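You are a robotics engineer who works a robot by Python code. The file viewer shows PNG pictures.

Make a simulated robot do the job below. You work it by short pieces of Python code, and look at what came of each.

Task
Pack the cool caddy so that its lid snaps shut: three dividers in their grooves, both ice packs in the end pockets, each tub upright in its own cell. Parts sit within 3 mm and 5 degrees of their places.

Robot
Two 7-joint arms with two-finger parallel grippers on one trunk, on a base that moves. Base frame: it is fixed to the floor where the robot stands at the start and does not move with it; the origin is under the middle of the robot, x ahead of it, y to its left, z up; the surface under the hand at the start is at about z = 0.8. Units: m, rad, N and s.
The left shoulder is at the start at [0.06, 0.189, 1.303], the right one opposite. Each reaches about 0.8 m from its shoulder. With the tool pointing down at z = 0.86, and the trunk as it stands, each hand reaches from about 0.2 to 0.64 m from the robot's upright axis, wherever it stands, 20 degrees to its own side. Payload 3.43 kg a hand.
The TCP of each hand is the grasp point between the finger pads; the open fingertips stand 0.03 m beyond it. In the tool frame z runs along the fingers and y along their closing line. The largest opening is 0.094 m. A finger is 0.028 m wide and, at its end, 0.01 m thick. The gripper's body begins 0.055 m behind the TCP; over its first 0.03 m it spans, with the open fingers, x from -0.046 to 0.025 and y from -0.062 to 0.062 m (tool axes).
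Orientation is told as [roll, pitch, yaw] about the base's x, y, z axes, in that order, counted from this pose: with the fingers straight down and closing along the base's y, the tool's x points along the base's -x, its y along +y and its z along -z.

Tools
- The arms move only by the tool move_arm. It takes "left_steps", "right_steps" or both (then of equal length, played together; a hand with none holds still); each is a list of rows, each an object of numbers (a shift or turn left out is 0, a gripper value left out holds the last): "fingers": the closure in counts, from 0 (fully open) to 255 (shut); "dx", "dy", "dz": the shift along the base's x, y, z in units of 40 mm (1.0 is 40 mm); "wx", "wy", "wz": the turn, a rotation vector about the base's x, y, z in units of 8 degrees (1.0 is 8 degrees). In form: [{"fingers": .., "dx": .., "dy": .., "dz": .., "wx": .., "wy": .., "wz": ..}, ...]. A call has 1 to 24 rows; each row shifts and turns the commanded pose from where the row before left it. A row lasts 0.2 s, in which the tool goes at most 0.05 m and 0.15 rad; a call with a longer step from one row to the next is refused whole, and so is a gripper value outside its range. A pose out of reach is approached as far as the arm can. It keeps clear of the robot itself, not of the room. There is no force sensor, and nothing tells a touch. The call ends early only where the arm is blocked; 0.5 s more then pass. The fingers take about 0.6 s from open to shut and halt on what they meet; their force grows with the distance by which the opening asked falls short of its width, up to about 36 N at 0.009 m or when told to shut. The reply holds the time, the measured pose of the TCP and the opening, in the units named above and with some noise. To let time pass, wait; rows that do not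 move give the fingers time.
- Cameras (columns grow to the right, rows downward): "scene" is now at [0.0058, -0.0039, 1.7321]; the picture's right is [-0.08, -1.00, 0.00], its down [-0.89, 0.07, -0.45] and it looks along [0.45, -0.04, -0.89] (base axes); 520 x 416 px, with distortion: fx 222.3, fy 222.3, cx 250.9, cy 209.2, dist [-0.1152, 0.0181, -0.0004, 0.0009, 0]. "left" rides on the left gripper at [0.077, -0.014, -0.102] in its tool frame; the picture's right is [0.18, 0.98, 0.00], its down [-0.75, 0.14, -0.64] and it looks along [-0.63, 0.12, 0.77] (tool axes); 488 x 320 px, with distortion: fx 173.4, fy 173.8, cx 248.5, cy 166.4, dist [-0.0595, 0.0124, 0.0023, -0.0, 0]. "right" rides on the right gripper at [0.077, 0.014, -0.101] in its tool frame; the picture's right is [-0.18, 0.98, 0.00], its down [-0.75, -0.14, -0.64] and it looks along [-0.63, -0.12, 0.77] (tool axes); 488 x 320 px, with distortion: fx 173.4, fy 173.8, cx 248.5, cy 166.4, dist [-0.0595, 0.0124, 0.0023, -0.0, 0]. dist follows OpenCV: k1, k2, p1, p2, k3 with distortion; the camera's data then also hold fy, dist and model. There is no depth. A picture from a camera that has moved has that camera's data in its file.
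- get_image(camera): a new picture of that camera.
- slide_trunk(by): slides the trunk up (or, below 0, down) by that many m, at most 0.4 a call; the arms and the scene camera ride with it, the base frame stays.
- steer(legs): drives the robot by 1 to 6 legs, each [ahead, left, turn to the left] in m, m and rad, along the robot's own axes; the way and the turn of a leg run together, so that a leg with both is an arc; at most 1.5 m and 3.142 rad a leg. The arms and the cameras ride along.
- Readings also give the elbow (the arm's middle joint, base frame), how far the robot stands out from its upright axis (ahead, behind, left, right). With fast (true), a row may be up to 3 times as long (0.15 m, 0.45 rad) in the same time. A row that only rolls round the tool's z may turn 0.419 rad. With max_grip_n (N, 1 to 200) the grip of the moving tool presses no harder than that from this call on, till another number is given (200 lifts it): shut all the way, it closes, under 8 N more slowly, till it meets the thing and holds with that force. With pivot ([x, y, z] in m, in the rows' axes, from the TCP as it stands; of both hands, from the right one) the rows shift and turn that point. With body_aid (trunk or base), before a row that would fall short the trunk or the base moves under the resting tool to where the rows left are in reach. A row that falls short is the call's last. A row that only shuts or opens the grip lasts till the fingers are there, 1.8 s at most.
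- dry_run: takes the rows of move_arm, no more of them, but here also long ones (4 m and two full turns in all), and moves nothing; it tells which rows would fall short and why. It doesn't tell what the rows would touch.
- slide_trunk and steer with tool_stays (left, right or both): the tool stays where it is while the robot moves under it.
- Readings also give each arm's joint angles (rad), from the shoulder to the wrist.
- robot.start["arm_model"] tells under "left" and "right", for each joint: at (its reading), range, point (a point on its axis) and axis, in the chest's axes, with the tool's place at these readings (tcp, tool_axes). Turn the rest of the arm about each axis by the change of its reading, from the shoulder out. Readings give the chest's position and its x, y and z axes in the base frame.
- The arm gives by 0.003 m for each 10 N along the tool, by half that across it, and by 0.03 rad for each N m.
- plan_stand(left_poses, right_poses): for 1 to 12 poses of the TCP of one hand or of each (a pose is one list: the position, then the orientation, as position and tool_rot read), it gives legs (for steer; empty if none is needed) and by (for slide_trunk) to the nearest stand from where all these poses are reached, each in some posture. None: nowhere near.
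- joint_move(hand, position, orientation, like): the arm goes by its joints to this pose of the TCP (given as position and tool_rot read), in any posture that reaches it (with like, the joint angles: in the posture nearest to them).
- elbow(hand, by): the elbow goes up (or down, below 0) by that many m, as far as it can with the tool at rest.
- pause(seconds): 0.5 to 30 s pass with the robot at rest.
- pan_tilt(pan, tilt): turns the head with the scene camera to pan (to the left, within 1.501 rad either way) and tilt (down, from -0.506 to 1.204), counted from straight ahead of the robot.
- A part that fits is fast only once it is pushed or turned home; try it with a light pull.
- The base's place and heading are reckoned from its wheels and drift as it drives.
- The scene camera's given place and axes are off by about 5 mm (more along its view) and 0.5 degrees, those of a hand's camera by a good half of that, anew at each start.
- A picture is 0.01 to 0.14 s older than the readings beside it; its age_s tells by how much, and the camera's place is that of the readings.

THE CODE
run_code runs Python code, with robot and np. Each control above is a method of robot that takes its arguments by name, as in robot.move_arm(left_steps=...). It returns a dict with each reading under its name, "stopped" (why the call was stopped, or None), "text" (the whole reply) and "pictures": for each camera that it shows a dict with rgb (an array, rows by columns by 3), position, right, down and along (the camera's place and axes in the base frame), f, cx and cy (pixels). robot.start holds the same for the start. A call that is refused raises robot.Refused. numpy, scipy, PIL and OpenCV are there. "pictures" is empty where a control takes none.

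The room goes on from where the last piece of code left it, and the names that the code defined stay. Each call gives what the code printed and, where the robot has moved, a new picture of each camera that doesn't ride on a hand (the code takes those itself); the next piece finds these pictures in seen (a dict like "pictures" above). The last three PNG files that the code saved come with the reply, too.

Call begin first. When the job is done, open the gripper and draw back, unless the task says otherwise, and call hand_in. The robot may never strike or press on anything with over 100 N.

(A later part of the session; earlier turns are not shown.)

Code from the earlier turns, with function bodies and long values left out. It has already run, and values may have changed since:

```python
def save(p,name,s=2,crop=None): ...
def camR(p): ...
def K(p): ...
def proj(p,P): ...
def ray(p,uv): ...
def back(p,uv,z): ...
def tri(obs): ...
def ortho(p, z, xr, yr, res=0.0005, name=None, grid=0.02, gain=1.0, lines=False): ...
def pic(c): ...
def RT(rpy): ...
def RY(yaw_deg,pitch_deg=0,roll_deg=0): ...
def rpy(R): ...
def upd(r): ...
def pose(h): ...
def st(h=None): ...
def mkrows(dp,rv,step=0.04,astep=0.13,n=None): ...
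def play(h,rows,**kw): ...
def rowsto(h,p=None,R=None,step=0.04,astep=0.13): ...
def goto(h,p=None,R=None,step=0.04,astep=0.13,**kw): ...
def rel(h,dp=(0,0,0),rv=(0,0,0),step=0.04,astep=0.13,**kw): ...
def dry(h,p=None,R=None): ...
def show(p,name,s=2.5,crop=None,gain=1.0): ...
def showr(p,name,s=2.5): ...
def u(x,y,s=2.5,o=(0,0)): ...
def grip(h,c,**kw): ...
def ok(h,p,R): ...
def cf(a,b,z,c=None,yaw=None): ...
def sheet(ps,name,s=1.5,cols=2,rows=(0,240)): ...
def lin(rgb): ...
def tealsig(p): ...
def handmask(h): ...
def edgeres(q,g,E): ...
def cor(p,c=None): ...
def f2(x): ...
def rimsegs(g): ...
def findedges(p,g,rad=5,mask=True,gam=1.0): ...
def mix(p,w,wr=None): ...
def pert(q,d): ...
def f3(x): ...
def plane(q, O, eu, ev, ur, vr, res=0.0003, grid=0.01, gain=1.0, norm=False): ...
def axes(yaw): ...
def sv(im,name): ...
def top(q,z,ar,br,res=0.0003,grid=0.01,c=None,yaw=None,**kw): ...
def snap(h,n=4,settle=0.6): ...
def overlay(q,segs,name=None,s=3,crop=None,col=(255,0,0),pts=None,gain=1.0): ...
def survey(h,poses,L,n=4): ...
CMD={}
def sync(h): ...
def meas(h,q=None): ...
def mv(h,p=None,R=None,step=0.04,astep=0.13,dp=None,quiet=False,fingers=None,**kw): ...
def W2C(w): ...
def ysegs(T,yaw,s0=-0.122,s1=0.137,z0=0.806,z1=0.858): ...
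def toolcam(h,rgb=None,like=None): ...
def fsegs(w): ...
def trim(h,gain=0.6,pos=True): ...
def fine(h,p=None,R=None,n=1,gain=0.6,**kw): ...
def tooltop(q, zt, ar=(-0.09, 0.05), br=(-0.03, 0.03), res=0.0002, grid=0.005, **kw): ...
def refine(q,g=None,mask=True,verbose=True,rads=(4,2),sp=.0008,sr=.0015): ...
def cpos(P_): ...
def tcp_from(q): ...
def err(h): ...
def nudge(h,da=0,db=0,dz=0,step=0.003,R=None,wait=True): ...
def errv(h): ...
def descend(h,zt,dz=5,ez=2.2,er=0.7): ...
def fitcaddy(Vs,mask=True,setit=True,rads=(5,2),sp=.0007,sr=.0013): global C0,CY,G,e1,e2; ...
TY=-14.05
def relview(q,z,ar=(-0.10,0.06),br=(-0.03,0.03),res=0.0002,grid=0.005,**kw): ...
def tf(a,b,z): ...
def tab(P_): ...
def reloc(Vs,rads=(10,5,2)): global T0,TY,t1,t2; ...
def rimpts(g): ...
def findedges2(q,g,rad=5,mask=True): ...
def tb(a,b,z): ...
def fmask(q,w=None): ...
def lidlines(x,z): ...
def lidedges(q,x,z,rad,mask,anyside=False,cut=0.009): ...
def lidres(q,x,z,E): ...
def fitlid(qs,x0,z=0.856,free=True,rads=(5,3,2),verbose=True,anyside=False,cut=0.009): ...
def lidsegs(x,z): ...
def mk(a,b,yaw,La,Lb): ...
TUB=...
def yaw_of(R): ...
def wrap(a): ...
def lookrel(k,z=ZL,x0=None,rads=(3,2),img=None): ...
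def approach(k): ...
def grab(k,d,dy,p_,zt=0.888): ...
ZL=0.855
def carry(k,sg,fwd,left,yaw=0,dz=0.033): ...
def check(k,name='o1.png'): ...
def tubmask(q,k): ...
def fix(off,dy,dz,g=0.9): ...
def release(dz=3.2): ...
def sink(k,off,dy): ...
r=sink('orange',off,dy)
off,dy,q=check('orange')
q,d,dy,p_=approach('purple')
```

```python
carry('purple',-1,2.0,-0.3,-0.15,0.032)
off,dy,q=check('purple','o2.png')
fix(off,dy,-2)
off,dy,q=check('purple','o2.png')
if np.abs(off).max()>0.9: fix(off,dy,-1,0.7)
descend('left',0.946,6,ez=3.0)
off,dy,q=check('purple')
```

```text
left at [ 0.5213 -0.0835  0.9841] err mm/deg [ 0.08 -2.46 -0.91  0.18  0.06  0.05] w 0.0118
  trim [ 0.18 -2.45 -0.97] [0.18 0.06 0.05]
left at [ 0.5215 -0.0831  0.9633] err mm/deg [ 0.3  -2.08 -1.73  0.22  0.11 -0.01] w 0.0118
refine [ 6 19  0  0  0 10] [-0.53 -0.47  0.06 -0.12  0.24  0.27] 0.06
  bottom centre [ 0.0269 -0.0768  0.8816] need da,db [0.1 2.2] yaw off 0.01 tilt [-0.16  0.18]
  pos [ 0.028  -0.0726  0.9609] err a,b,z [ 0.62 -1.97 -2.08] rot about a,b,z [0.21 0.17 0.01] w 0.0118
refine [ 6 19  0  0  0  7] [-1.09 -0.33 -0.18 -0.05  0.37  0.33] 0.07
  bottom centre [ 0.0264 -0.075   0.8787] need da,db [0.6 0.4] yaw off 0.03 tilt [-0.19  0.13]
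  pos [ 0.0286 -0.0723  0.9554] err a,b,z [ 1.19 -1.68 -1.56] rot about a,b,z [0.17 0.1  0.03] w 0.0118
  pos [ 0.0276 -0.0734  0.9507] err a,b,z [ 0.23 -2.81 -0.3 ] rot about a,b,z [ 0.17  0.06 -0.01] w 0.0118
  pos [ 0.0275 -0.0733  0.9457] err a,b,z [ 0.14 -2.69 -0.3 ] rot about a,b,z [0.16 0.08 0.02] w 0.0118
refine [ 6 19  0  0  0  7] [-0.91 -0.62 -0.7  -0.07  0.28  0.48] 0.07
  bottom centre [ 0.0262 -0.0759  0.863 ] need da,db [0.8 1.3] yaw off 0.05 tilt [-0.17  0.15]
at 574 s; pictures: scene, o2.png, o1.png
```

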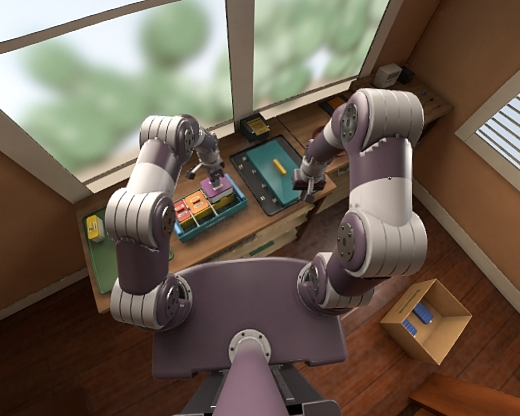

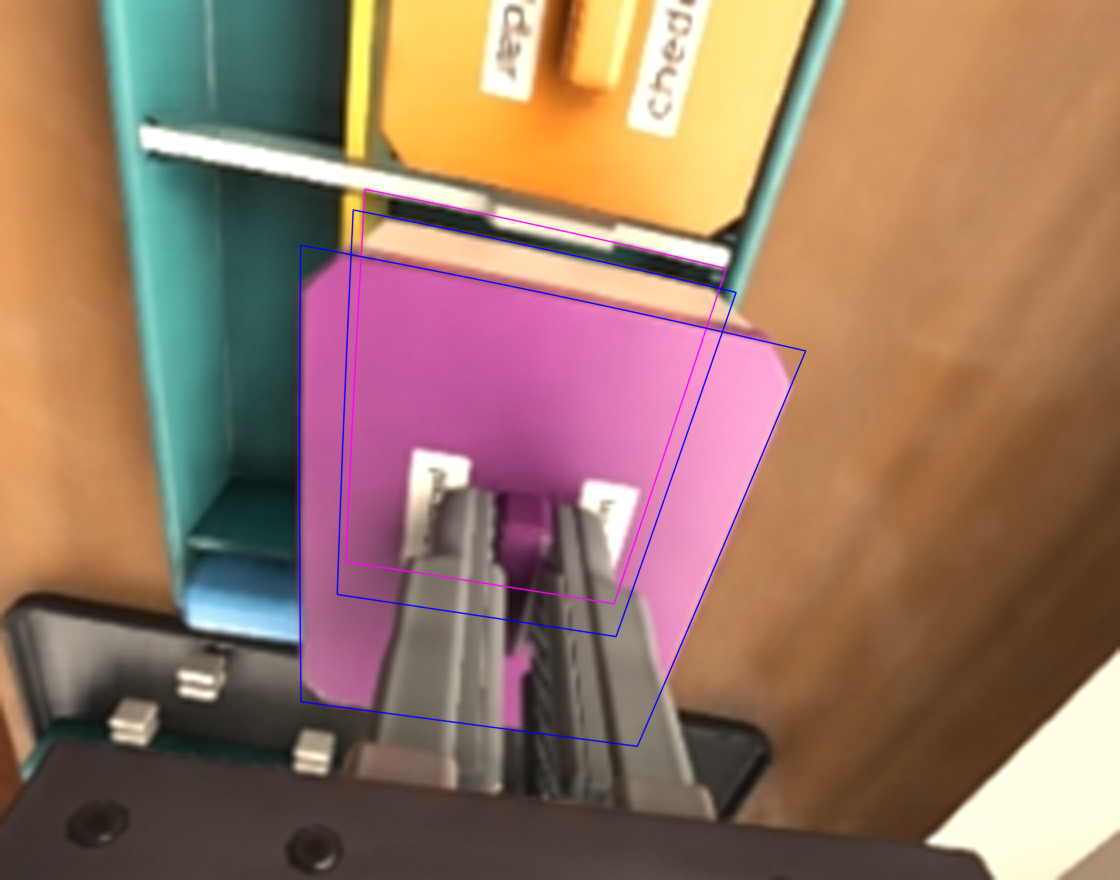

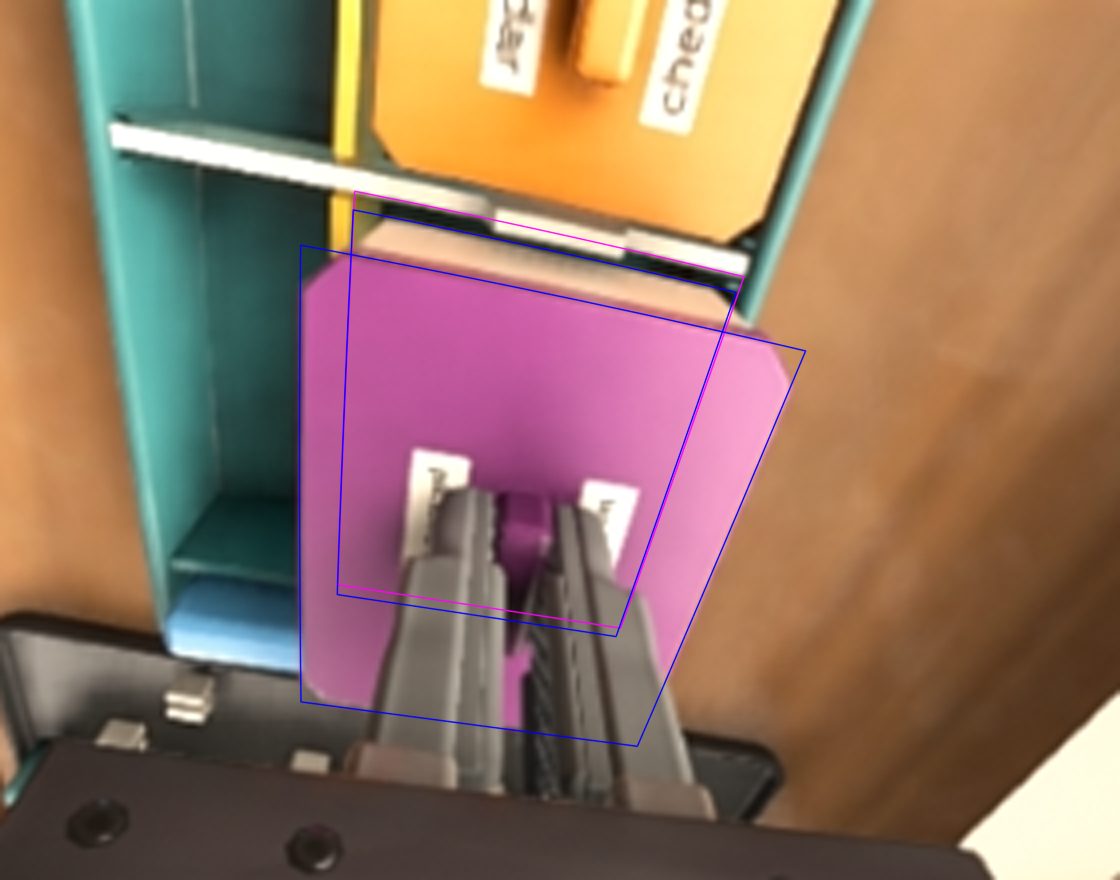

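```python
r=sink('purple',off,dy); print(r)
off,dy,q=check('purple')
```

```text
pos [ 0.0287 -0.0724  0.944 ] err a,b,z [ 0.56 -2.96 -1.  ] rot about a,b,z [0.16 0.06 0.01] w 0.0118
  pos [ 0.0284 -0.0722  0.9399] err a,b,z [ 0.33 -2.78 -1.11] rot about a,b,z [0.17 0.05 0.02] w 0.0118
  pos [ 0.0296 -0.0712  0.936 ] err a,b,z [ 1.5  -1.74 -1.  ] rot about a,b,z [0.17 0.11 0.02] w 0.0118
  pos [ 0.0309 -0.0712  0.9332] err a,b,z [ 2.84 -1.73  0.2 ] rot about a,b,z [0.16 0.1  0.04] w 0.0118
  pos [ 0.0294 -0.0715  0.9306] err a,b,z [ 1.32 -2.05  0.58] rot about a,b,z [0.16 0.09 0.02] w 0.0118
  pos [ 0.0289 -0.0708  0.9205] err a,b,z [ 0.81 -1.32 -1.48] rot about a,b,z [0.17 0.18 0.03] w 0.0118
  pos [ 0.0283 -0.0716  0.9119] err a,b,z [ 0.21 -2.13 -2.05] rot about a,b,z [0.14 0.08 0.02] w 0.0118
  pos [ 0.0283 -0.0721  0.9056] err a,b,z [ 0.21 -2.63 -0.38] rot about a,b,z [0.15 0.09 0.02] w 0.0118
  pos [ 0.0279 -0.0718  0.8981] err a,b,z [-0.25 -2.31  0.13] rot about a,b,z [0.17 0.15 0.03] w 0.0118
  pos [ 0.0285 -0.0716  0.8941] err a,b,z [ 0.37 -2.12 -0.9 ] rot about a,b,z [ 0.16  0.1  -0.01] w 0.0118
  pos [ 0.0288 -0.0711  0.8911] err a,b,z [ 0.74 -1.7  -1.86] rot about a,b,z [0.17 0.08 0.01] w 0.0118
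  pos [ 0.0293 -0.07    0.8894] err a,b,z [ 1.23 -0.57 -1.57] rot about a,b,z [0.18 0.07 0.05] w 0.0118
  pos [ 0.0288 -0.0707  0.8897] err a,b,z [ 0.65 -1.3   0.71] rot about a,b,z [0.13 0.05 0.01] w 0.0118
  pos [ 0.0291 -0.07    0.8888] err a,b,z [ 1.01 -0.53  1.79] rot about a,b,z [-0.03 -0.02 -0.  ] w 0.0118
  pos [ 0.0292 -0.0701  0.8888] err a,b,z [ 1.07 -0.62  3.79] rot about a,b,z [-0.03 -0.02 -0.01] w 0.0118
contact
True
refine [12 17  0  0  0  7] [-1.26 -0.71  0.5  -0.24  0.37  0.43] 0.05
  bottom centre [ 0.0279 -0.0731  0.8073] need da,db [-0.9 -1.5] yaw off 0.02 tilt [ 0.   -0.04]
at 593 s; pictures: scene, o1.png
```

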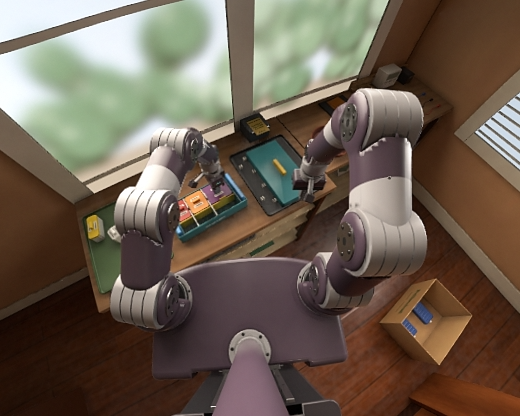

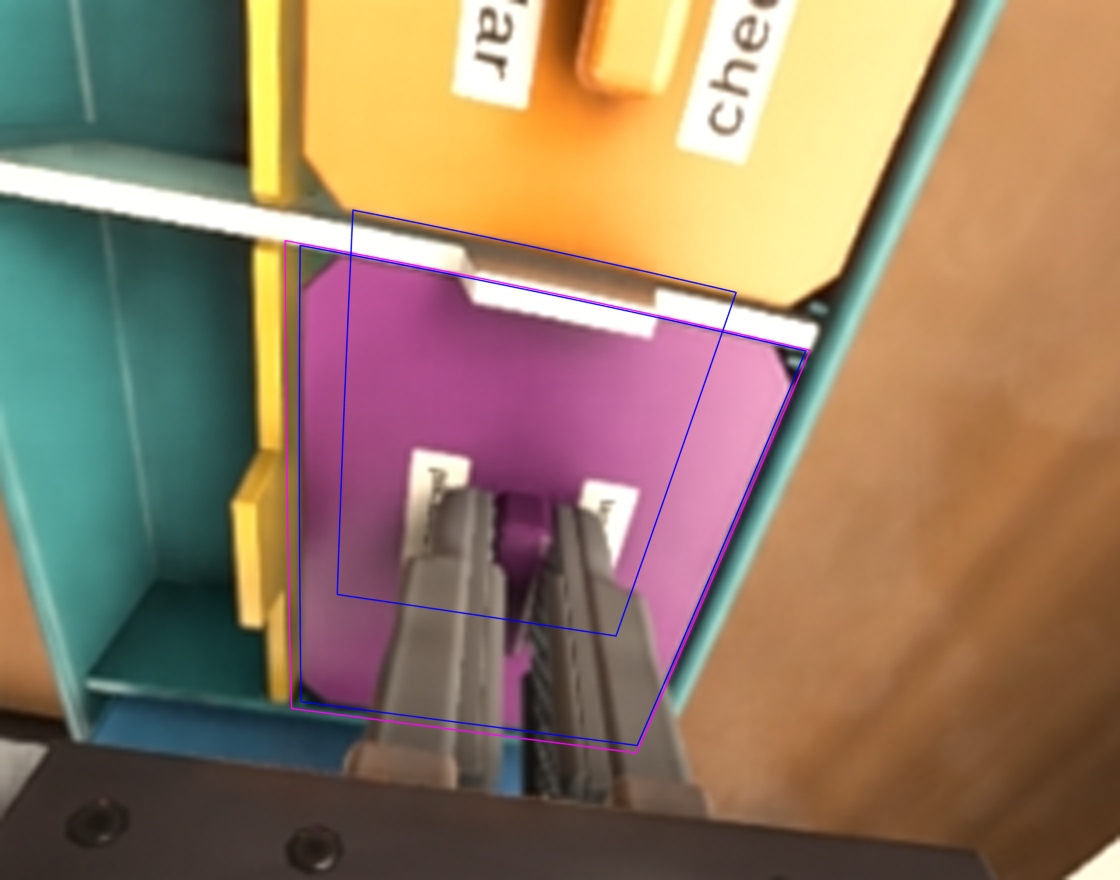

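```python
nudge('left',dz=5.5,db=-0.8,da=-0.5)
release(-0.5)
mv('left',tb(0.58,0.48,0.985),RY(TY))
print(ok('left',np.r_[TUB['yellow'][:2],0.98],RY(TUB['yellow'][2])))
q,d,dy,p_=approach('yellow')
sv(relview(q,ZL,(-0.065,0.065),(-0.04,0.04)),'o2.png')
```

```text
pos [ 0.0282 -0.0723  0.8899] err a,b,z [ 0.57 -2.01 -0.61] rot about a,b,z [-0.06  0.11 -0.  ] w 0.0118
  pos [ 0.0277 -0.071   0.8886] err a,b,z [ 0.15 -0.74 -1.43] rot about a,b,z [-0.02  0.01  0.01] w 0.0118
left at [0.6821 0.3213 0.9816] err mm/deg [ 1.92 -1.5  -3.4   0.33  0.   -0.12] w 0.0196
(True, 'every row is in reach')
left at [0.7685 0.4078 0.9765] err mm/deg [ 3.49 -2.2  -3.5   0.15  0.11 -0.1 ] w 0.0264
left at [0.7674 0.4091 0.9215] err mm/deg [ 2.34 -0.94 -3.49  0.23  0.09 -0.08] w 0.0264
lid [  0.7645   0.41   -20.2987   0.1066   0.0465] [[6, 0, 15, 15]] 0.15
  lid rel tool: fwd -3.03 left -0.06 yaw -0.73  tcp z 0.9216
left at [0.7618 0.4114 0.8963] err mm/deg [-0.41  0.42 -2.77 -0.14 -0.17  0.23] w 0.0264
lid [  0.7633   0.4102 -20.2184   0.1066   0.0465] [[6, 0, 10, 10]] 0.19
  lid rel tool: fwd 1.91 left -0.48 yaw -0.22  tcp z 0.8963
at 607 s; pictures: scene, o1.png, o2.png
```

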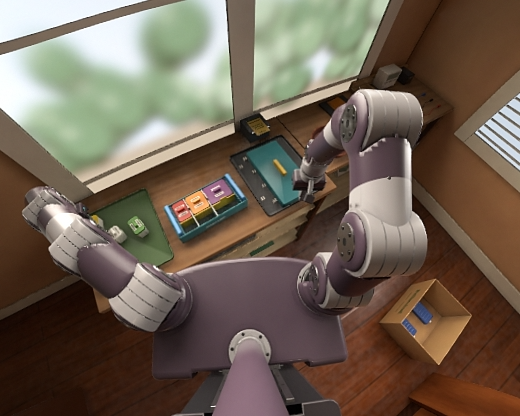

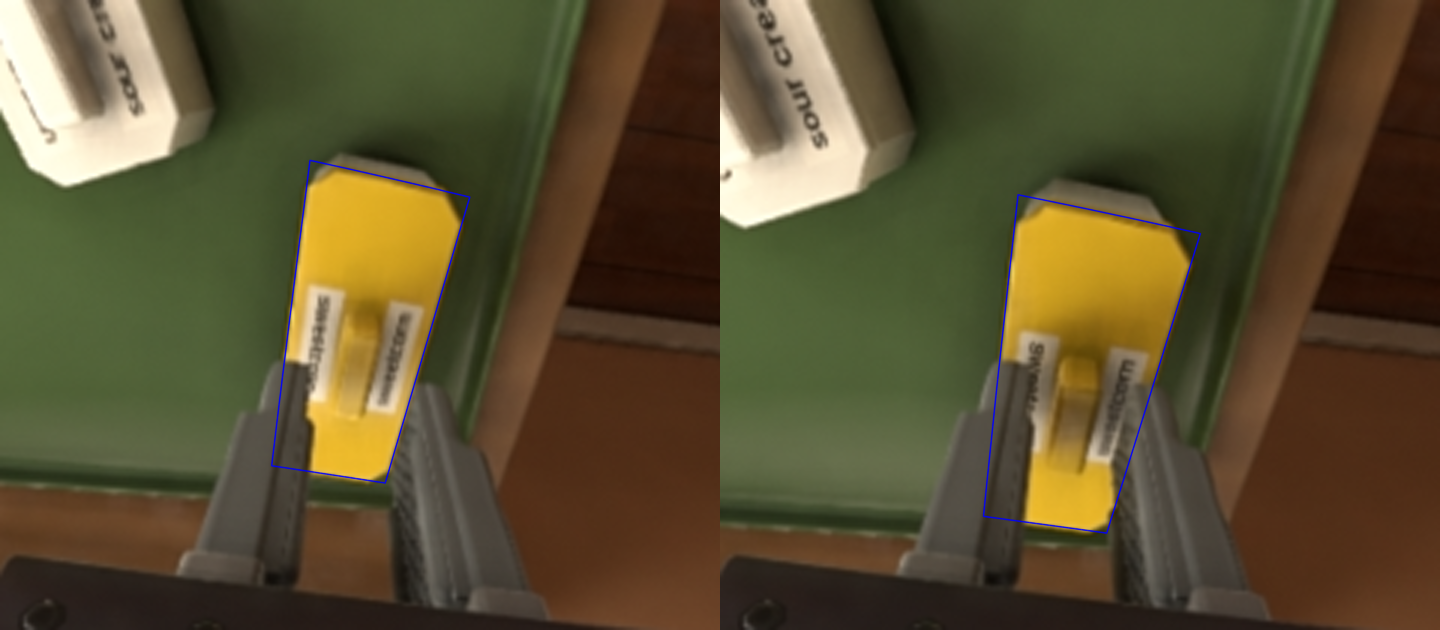

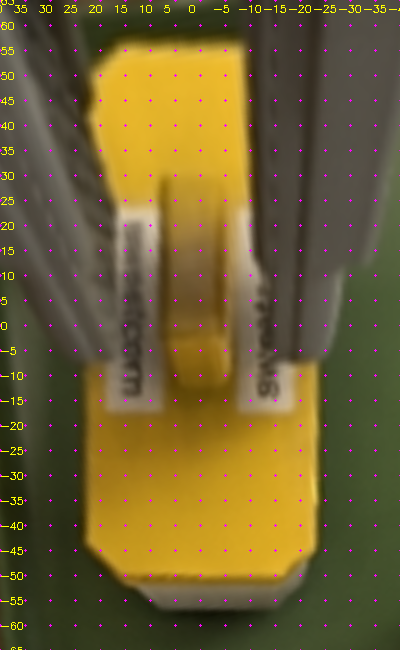

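```python
CMD['left'][0]=CMD['left'][0]+np.array([0,0,-0.0025])
grab('yellow',d,dy,p_)
```

```text
left at [0.764  0.4104 0.8889] err mm/deg [ 0.57  0.28  0.72 -0.11 -0.08 -0.21] w 0.0264
width 0.0112
lid [  0.7632   0.4101 -20.3549   0.1066   0.0465] [[0, 0, 11, 13]] 0.08
  lid rel tool: fwd 0.21 left -0.34 yaw 0.21  tcp z 0.8887
left at [0.7637 0.4104 0.9043] err mm/deg [ 0.25  0.27  1.13 -0.21 -0.   -0.27] w 0.0112
left at [0.7618 0.4087 0.9833] err mm/deg [-1.7  -1.34  0.17 -0.2   0.03 -0.25] w 0.0112
at 612 s; pictures: scene, o1.png
```

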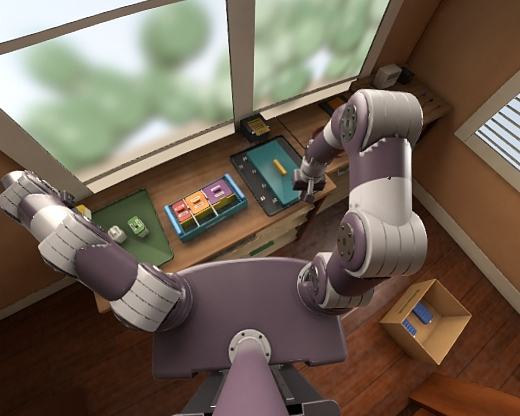

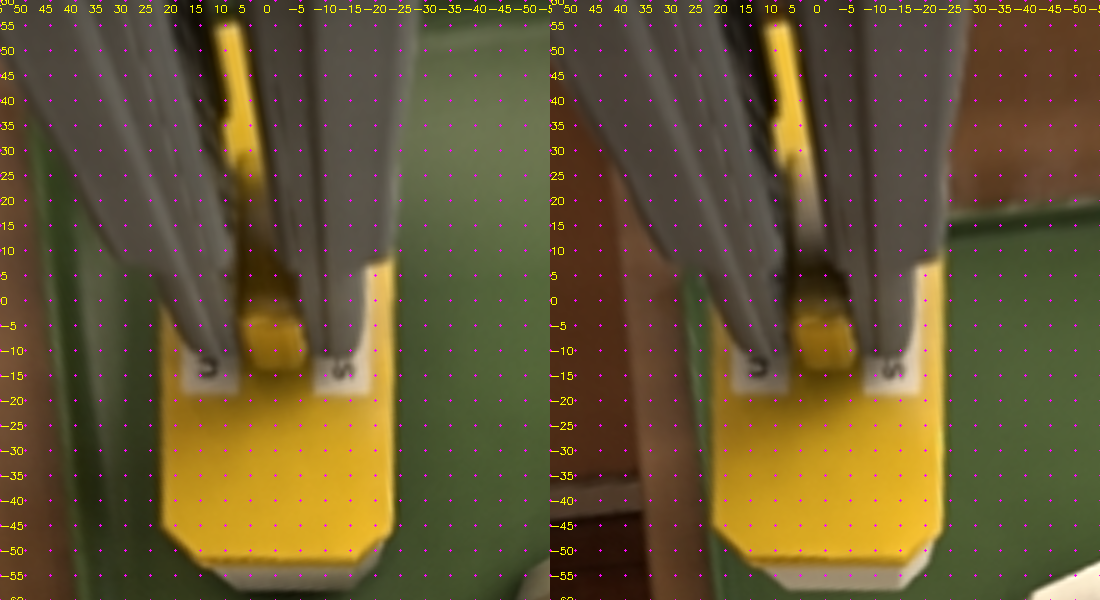

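```python
def tomouth(k):
    off,dy,q=check(k,'o2.png')
    fix(off,dy,-2)
    off,dy,q=check(k,'o2.png')
    if np.abs(off).max()>0.9: fix(off,dy,-1,0.7)
    descend('left',0.947,6,ez=3.2)
    return check(k)
carry('yellow',-1,1.2,-0.5,0.1,0.0327)
off,dy,q=tomouth('yellow')
```

```text
left at [ 0.4458 -0.067   0.9865] err mm/deg [-0.59 -0.08  1.47  0.03  0.08  0.02] w 0.0112
  trim [-0.54 -0.03  1.68] [0.02 0.07 0.03]
left at [ 0.4476 -0.0669  0.9665] err mm/deg [ 1.21  0.06  1.53 -0.04  0.11  0.04] w 0.0112
refine [23  5  0  0] [-0.9   0.13 -0.4   0.03  0.47  0.05] 0.27
  bottom centre [-0.0493 -0.0745  0.8836] need da,db [ 0.  -0.1] yaw off 0.05 tilt [-0.12 -0.06]
  pos [-0.0477 -0.0734  0.9642] err a,b,z [1.11 0.1  1.17] rot about a,b,z [-0.    0.09  0.06] w 0.0112
refine [25  5  0  0] [-0.58  0.1  -0.24 -0.09  0.36  0.22] 0.28
  bottom centre [-0.0489 -0.0746  0.8812] need da,db [-0.4  0. ] yaw off 0.08 tilt [-0.11 -0.01]
  pos [-0.0482 -0.0732  0.958 ] err a,b,z [0.55 0.3  1.  ] rot about a,b,z [-0.01  0.08  0.03] w 0.0112
  pos [-0.0484 -0.0736  0.9519] err a,b,z [ 0.36 -0.12  0.9 ] rot about a,b,z [-0.01  0.08  0.06] w 0.0112
  pos [-0.0503 -0.0733  0.9479] err a,b,z [-1.52  0.2   0.88] rot about a,b,z [-0.02  0.14  0.04] w 0.0112
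refine [21  5  0  0] [ 0.36 -0.07 -0.37 -0.2  -0.02  0.25] 0.08
  bottom centre [-0.0506 -0.0746  0.8648] need da,db [1.3 0. ] yaw off 0.06 tilt [-0.13 -0.02]
at 627 s; pictures: scene, o2.png, o1.png
```

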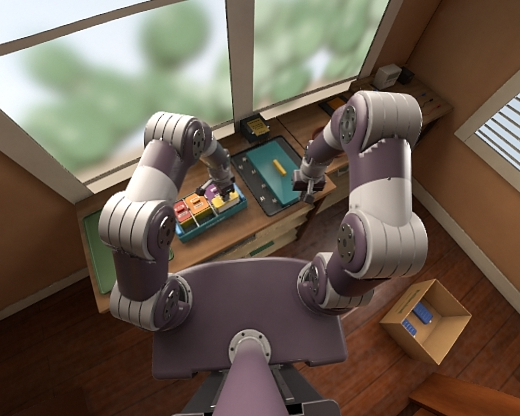

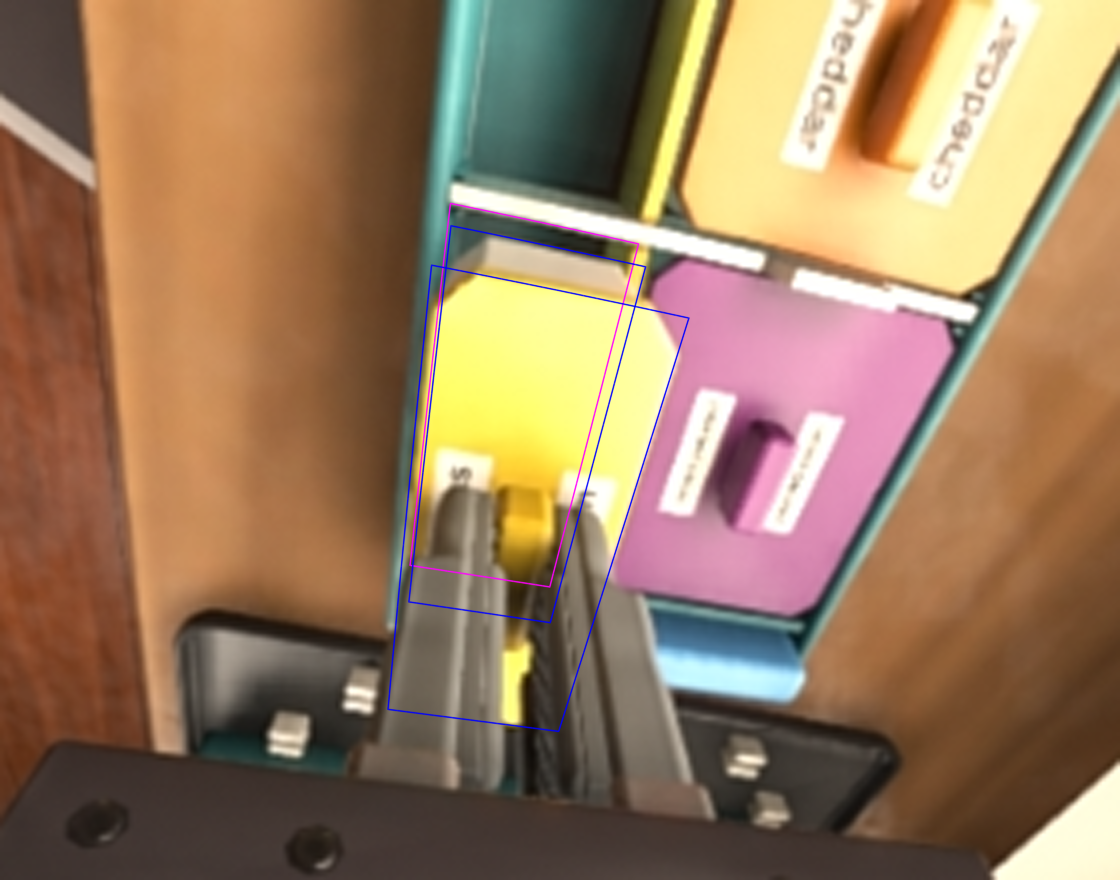

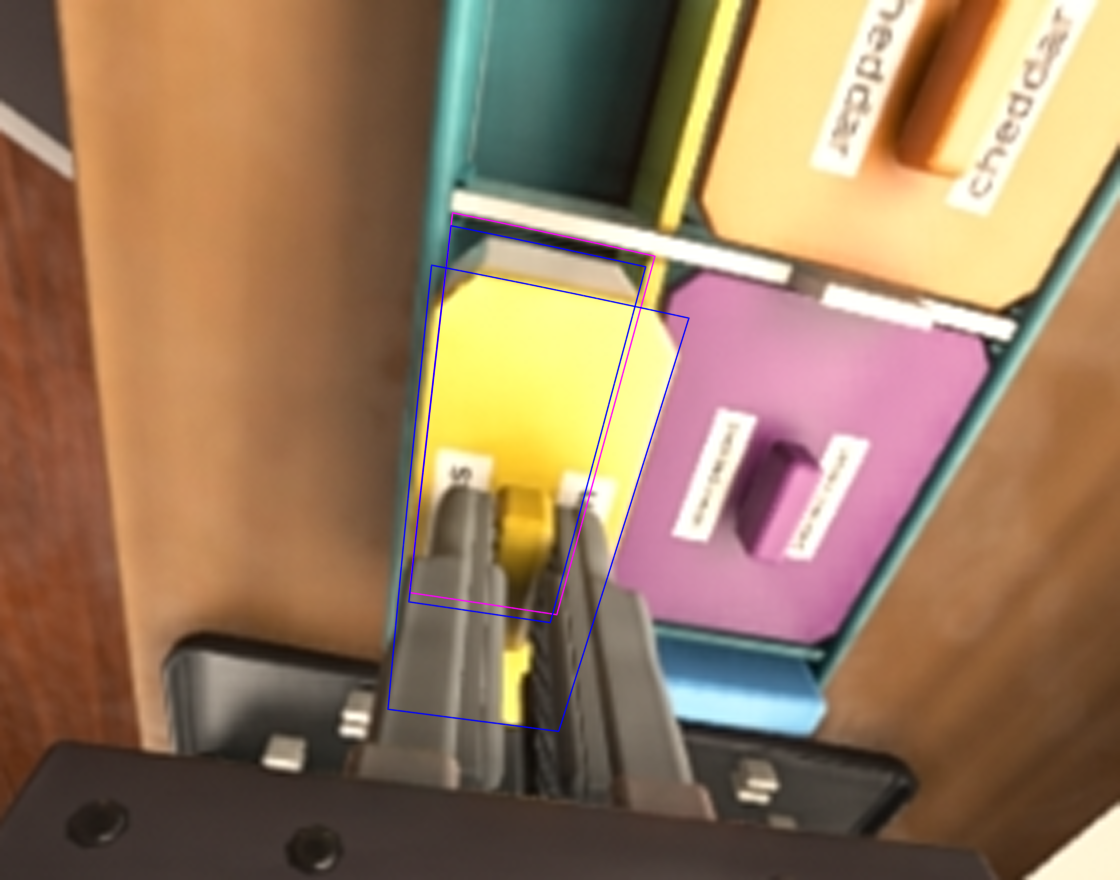

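```python
r=sink('yellow',off*0.6,dy); print(r)
off,dy,q=check('yellow')
```

```text
pos [-0.0494 -0.0733  0.9473] err a,b,z [-1.25  0.2   1.34] rot about a,b,z [-0.03  0.08  0.01] w 0.0112
  pos [-0.0488 -0.0745  0.9426] err a,b,z [-0.75 -1.02  0.63] rot about a,b,z [-0.01  0.08  0.05] w 0.0112
  pos [-0.048  -0.0737  0.9392] err a,b,z [ 0.13 -0.24  1.18] rot about a,b,z [-0.02  0.08  0.04] w 0.0112
  pos [-0.0471 -0.0744  0.9357] err a,b,z [ 1.   -0.92  1.7 ] rot about a,b,z [-0.03  0.12  0.03] w 0.0112
  pos [-0.0474 -0.0734  0.9306] err a,b,z [0.68 0.12 0.56] rot about a,b,z [-0.01  0.07  0.  ] w 0.0112
  pos [-0.0479 -0.0746  0.9226] err a,b,z [ 0.15 -1.15  0.64] rot about a,b,z [-0.03  0.1   0.06] w 0.0112
  pos [-0.0486 -0.0739  0.9148] err a,b,z [-0.47 -0.46  0.79] rot about a,b,z [-0.    0.09  0.05] w 0.0112
  pos [-0.0479 -0.0739  0.9064] err a,b,z [ 0.2  -0.37  0.38] rot about a,b,z [-0.06  0.11  0.03] w 0.0112
  pos [-0.0475 -0.0754  0.8992] err a,b,z [ 0.55 -1.9   1.19] rot about a,b,z [-0.03  0.08  0.05] w 0.0112
  pos [-0.0494 -0.0749  0.8953] err a,b,z [-1.29 -1.44  0.31] rot about a,b,z [-0.    0.09  0.02] w 0.0112
  pos [-0.0488 -0.0747  0.893 ] err a,b,z [-0.71 -1.2  -0.03] rot about a,b,z [-0.01  0.1   0.06] w 0.0112
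  pos [-0.0477 -0.0751  0.8933] err a,b,z [ 0.4  -1.6   2.32] rot about a,b,z [-0.01  0.07  0.05] w 0.0112
contact
True
refine [22 14  0  0] [-0.44  0.08 -1.83 -0.14  0.44  0.54] 0.1
  bottom centre [-0.0488 -0.0763  0.8088] need da,db [-0.5  1.7] yaw off 0.08 tilt [-0.1  -0.02]
at 643 s; pictures: scene, o1.png
```

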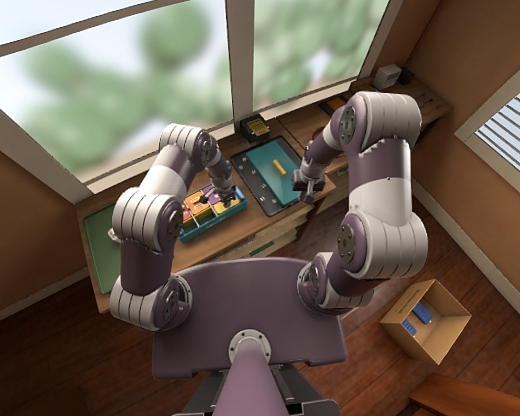

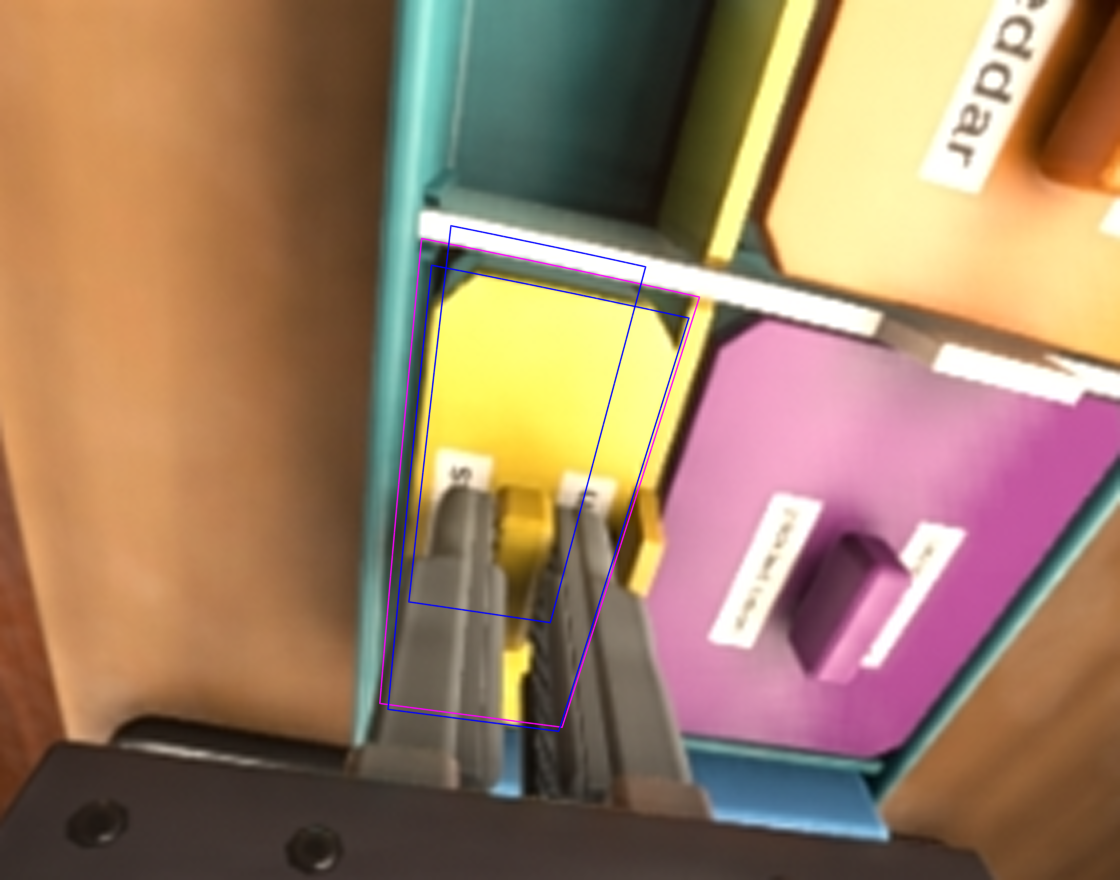

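```python
nudge('left',db=1.3,dz=-1)
descend('left',0.880,2,ez=3.8,er=1.0)
off,dy,q=check('yellow')
```

```text
pos [-0.048  -0.0723  0.8905] err a,b,z [ 0.09 -0.11  0.49] rot about a,b,z [0.01 0.11 0.05] w 0.0112
  pos [-0.0483 -0.0728  0.8912] err a,b,z [-0.24 -0.59  3.16] rot about a,b,z [0.09 0.07 0.04] w 0.0112
  pos [-0.0481 -0.0727  0.8911] err a,b,z [-0.01 -0.55  5.07] rot about a,b,z [0.11 0.09 0.08] w 0.0112
contact
refine [21 13  0  0] [-0.77  0.12 -1.52 -0.01  0.48  0.94] 0.11
  bottom centre [-0.0495 -0.0739  0.8068] need da,db [ 0.2 -0.7] yaw off 0.10 tilt [-0.11  0.11]
at 647 s; pictures: scene, o1.png
```

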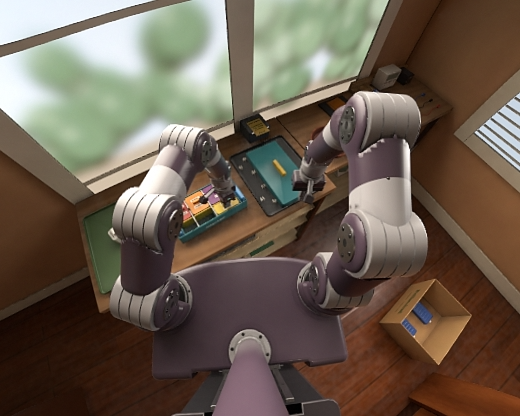

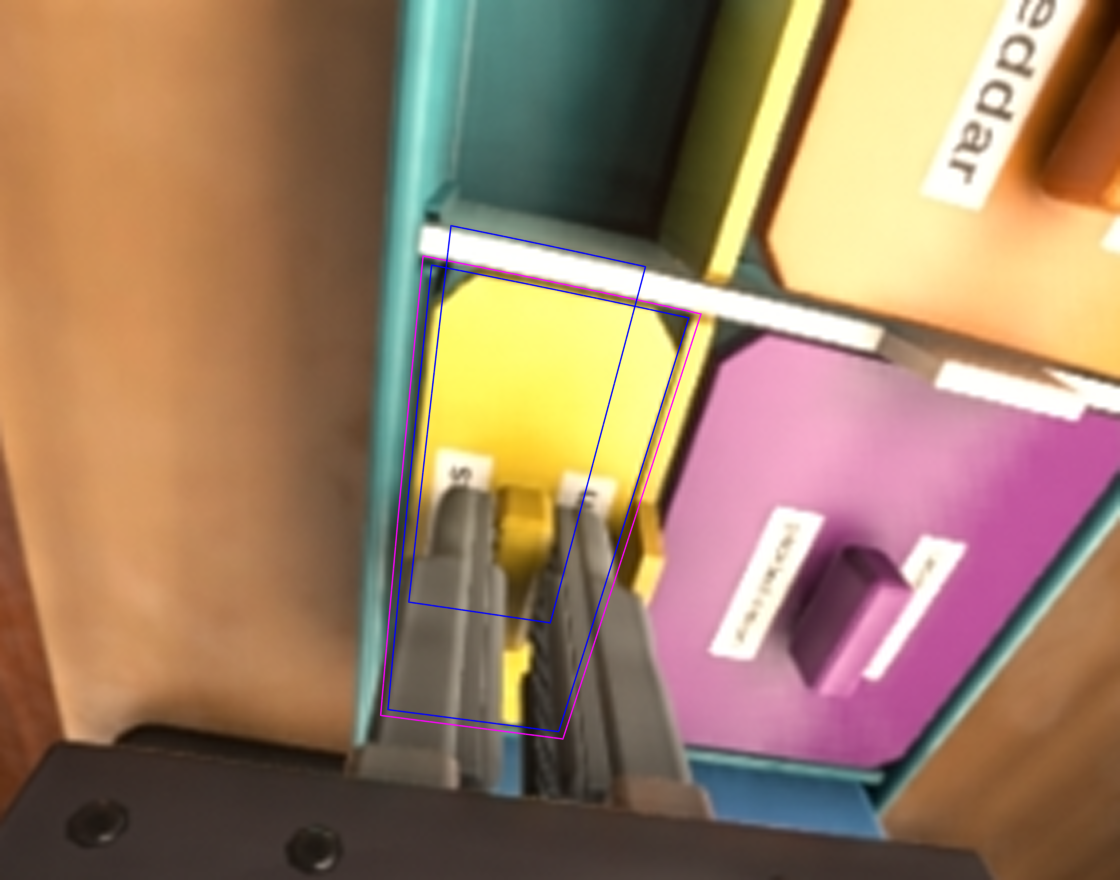

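```python
release(4.0)
q,d,dy,p_=approach('green')
sv(relview(q,ZL,(-0.065,0.065),(-0.04,0.04)),'o2.png')
```

```text
pos [-0.0485 -0.0732  0.8911] err a,b,z [-0.41 -0.98  1.08] rot about a,b,z [-0.04  0.07  0.08] w 0.0112
left at [0.6402 0.2669 0.9803] err mm/deg [ 2.6   1.35  0.34 -0.14  0.02 -0.03] w 0.0265
left at [0.6414 0.2666 0.9255] err mm/deg [ 3.86  1.03  0.54 -0.16  0.09 -0.02] w 0.0265
lid [ 0.6374  0.2647 -1.353   0.0779  0.0465] [[6, 0, 12, 11]] 0.27
  lid rel tool: fwd -3.28 left -2.31 yaw 0.03  tcp z 0.9264
left at [0.6359 0.2646 0.8973] err mm/deg [ 1.68  1.24  1.17 -0.18  0.08 -0.06] w 0.0265
lid [ 0.6375  0.2644 -1.2097  0.0779  0.0465] [[7, 0, 5, 5]] 0.33
  lid rel tool: fwd 1.39 left -0.26 yaw 0.18  tcp z 0.8975
at 658 s; pictures: scene, o1.png, o2.png
```

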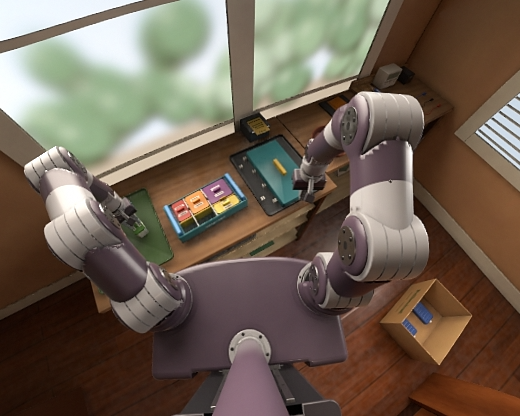

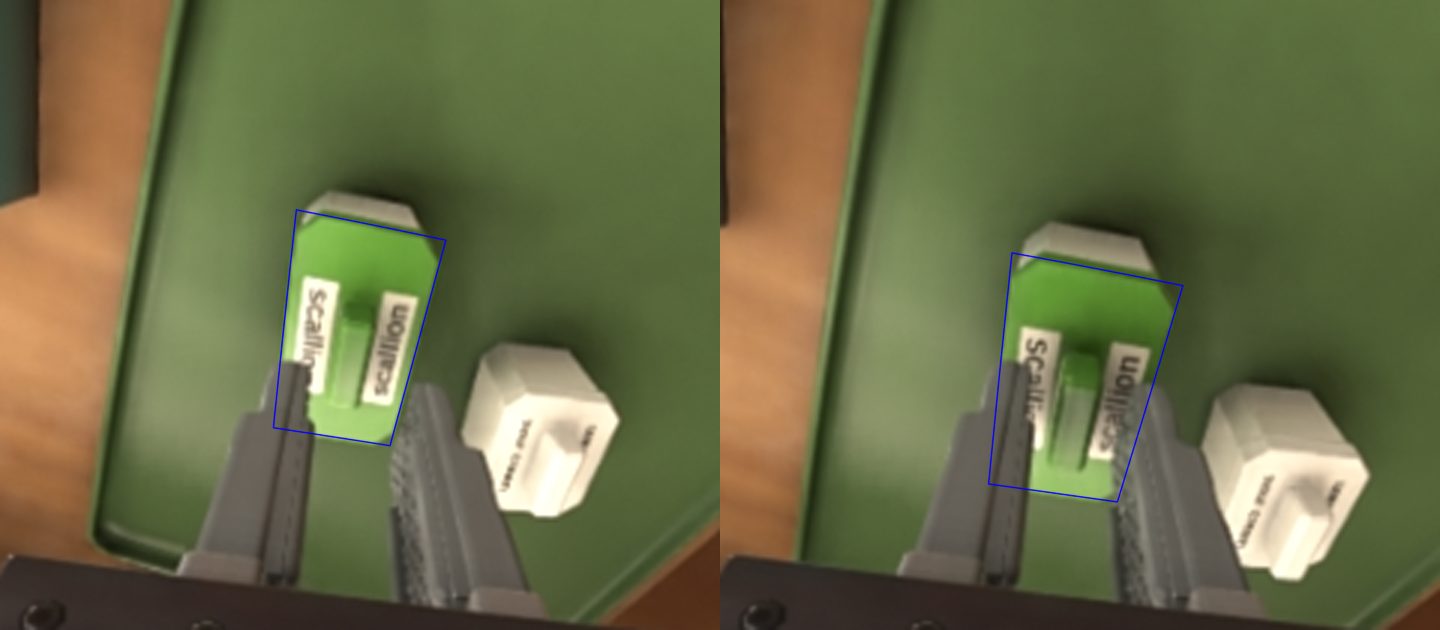

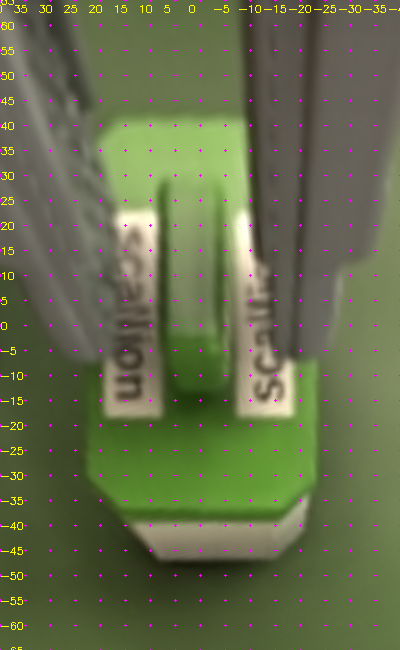

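```python
grab('green',d,dy,p_)
```

```text
left at [0.637  0.2629 0.8886] err mm/deg [ 1.62 -0.23  1.56 -0.16  0.11 -0.15] w 0.0265
width 0.0112
lid [0.6375 0.2636 0.2342 0.0779 0.0465] [[0, 0, 6, 7]] 0.21
  lid rel tool: fwd 1.13 left 0.61 yaw 1.71  tcp z 0.8883
left at [0.6366 0.2631 0.9026] err mm/deg [ 1.21 -0.02  0.59  0.09  0.04 -0.15] w 0.0112
left at [0.6356 0.264  0.9818] err mm/deg [ 0.27  0.9  -0.24  0.1   0.01 -0.19] w 0.0112
at 663 s; pictures: scene, o1.png
```

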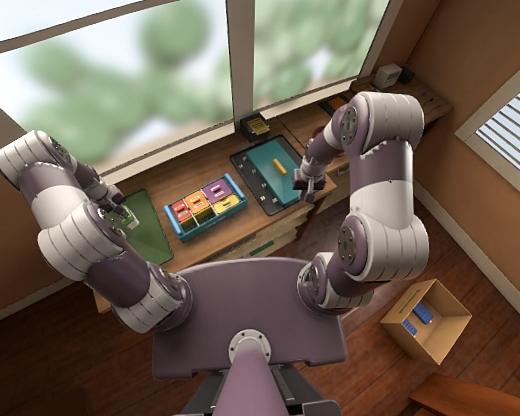

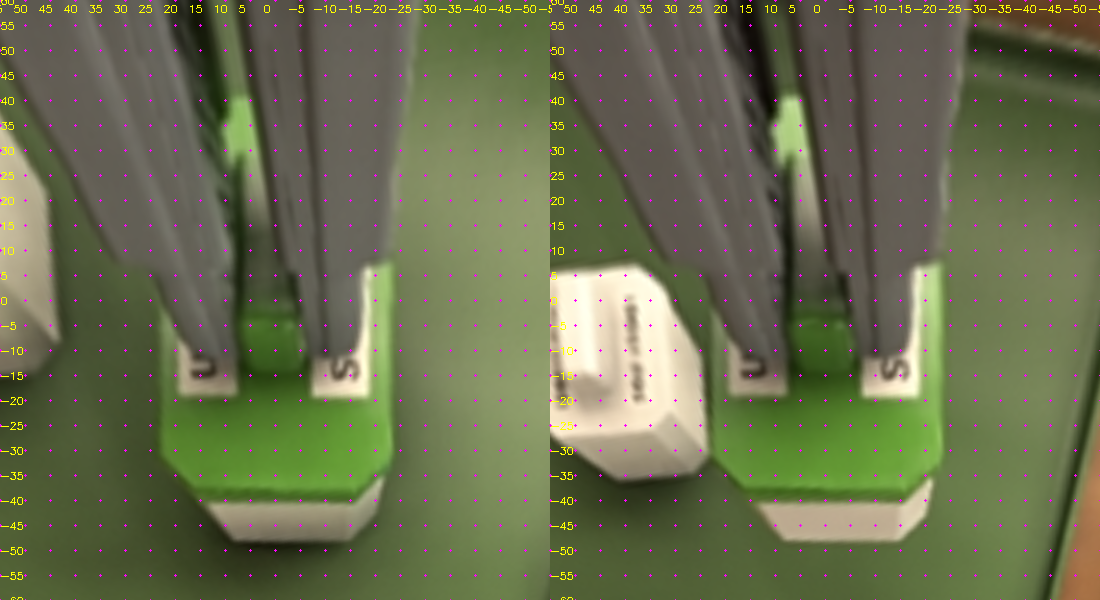

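```python
carry('green',-1,0.9,-0.2,0.0,0.0323)
off,dy,q=tomouth('green')
```

```text
left at [0.4687 0.0312 0.9851] err mm/deg [ 3.14  0.45  0.05  0.1  -0.01  0.01] w 0.0112
  trim [3.12 0.45 0.09] [ 0.1  -0.01  0.02]
left at [0.4675 0.0295 0.9653] err mm/deg [ 1.98 -1.21  0.34  0.12  0.06  0.05] w 0.0112
refine [16  8  0  0  0  0  0  6] [-0.45  0.16 -0.72  0.31  0.34 -0.33] 0.07
  bottom centre [-0.0478  0.0245  0.8823] need da,db [-1.5  0.7] yaw off 0.03 tilt [-0.09  0.11]
  pos [-0.0486  0.0276  0.964 ] err a,b,z [1.82 0.92 0.96] rot about a,b,z [0.12 0.02 0.02] w 0.0112
refine [15  8  0  0] [-0.1   0.02 -0.54  0.22  0.15 -0.33] 0.07
  bottom centre [-0.0491  0.027   0.8811] need da,db [-0.2 -1.8] yaw off -0.00 tilt [-0.03  0.13]
  pos [-0.0492  0.0263  0.9636] err a,b,z [1.39 0.82 1.57] rot about a,b,z [ 0.09 -0.02  0.11] w 0.0112
  pos [-0.0499  0.0258  0.9568] err a,b,z [0.71 0.32 0.84] rot about a,b,z [ 0.1  -0.02  0.08] w 0.0112
  pos [-0.0502  0.026   0.951 ] err a,b,z [0.43 0.55 1.  ] rot about a,b,z [0.1  0.01 0.11] w 0.0112
  pos [-0.0499  0.0263  0.9487] err a,b,z [0.69 0.87 1.71] rot about a,b,z [ 0.11 -0.03  0.11] w 0.0112
refine [16  7  0  0] [-0.05  0.01 -0.96  0.43  0.15 -0.6 ] 0.08
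  bottom centre [-0.0502  0.0257  0.8654] need da,db [ 0.9 -0.5] yaw off 0.08 tilt [0.02 0.13]
at 677 s; pictures: scene, o2.png, o1.png
```

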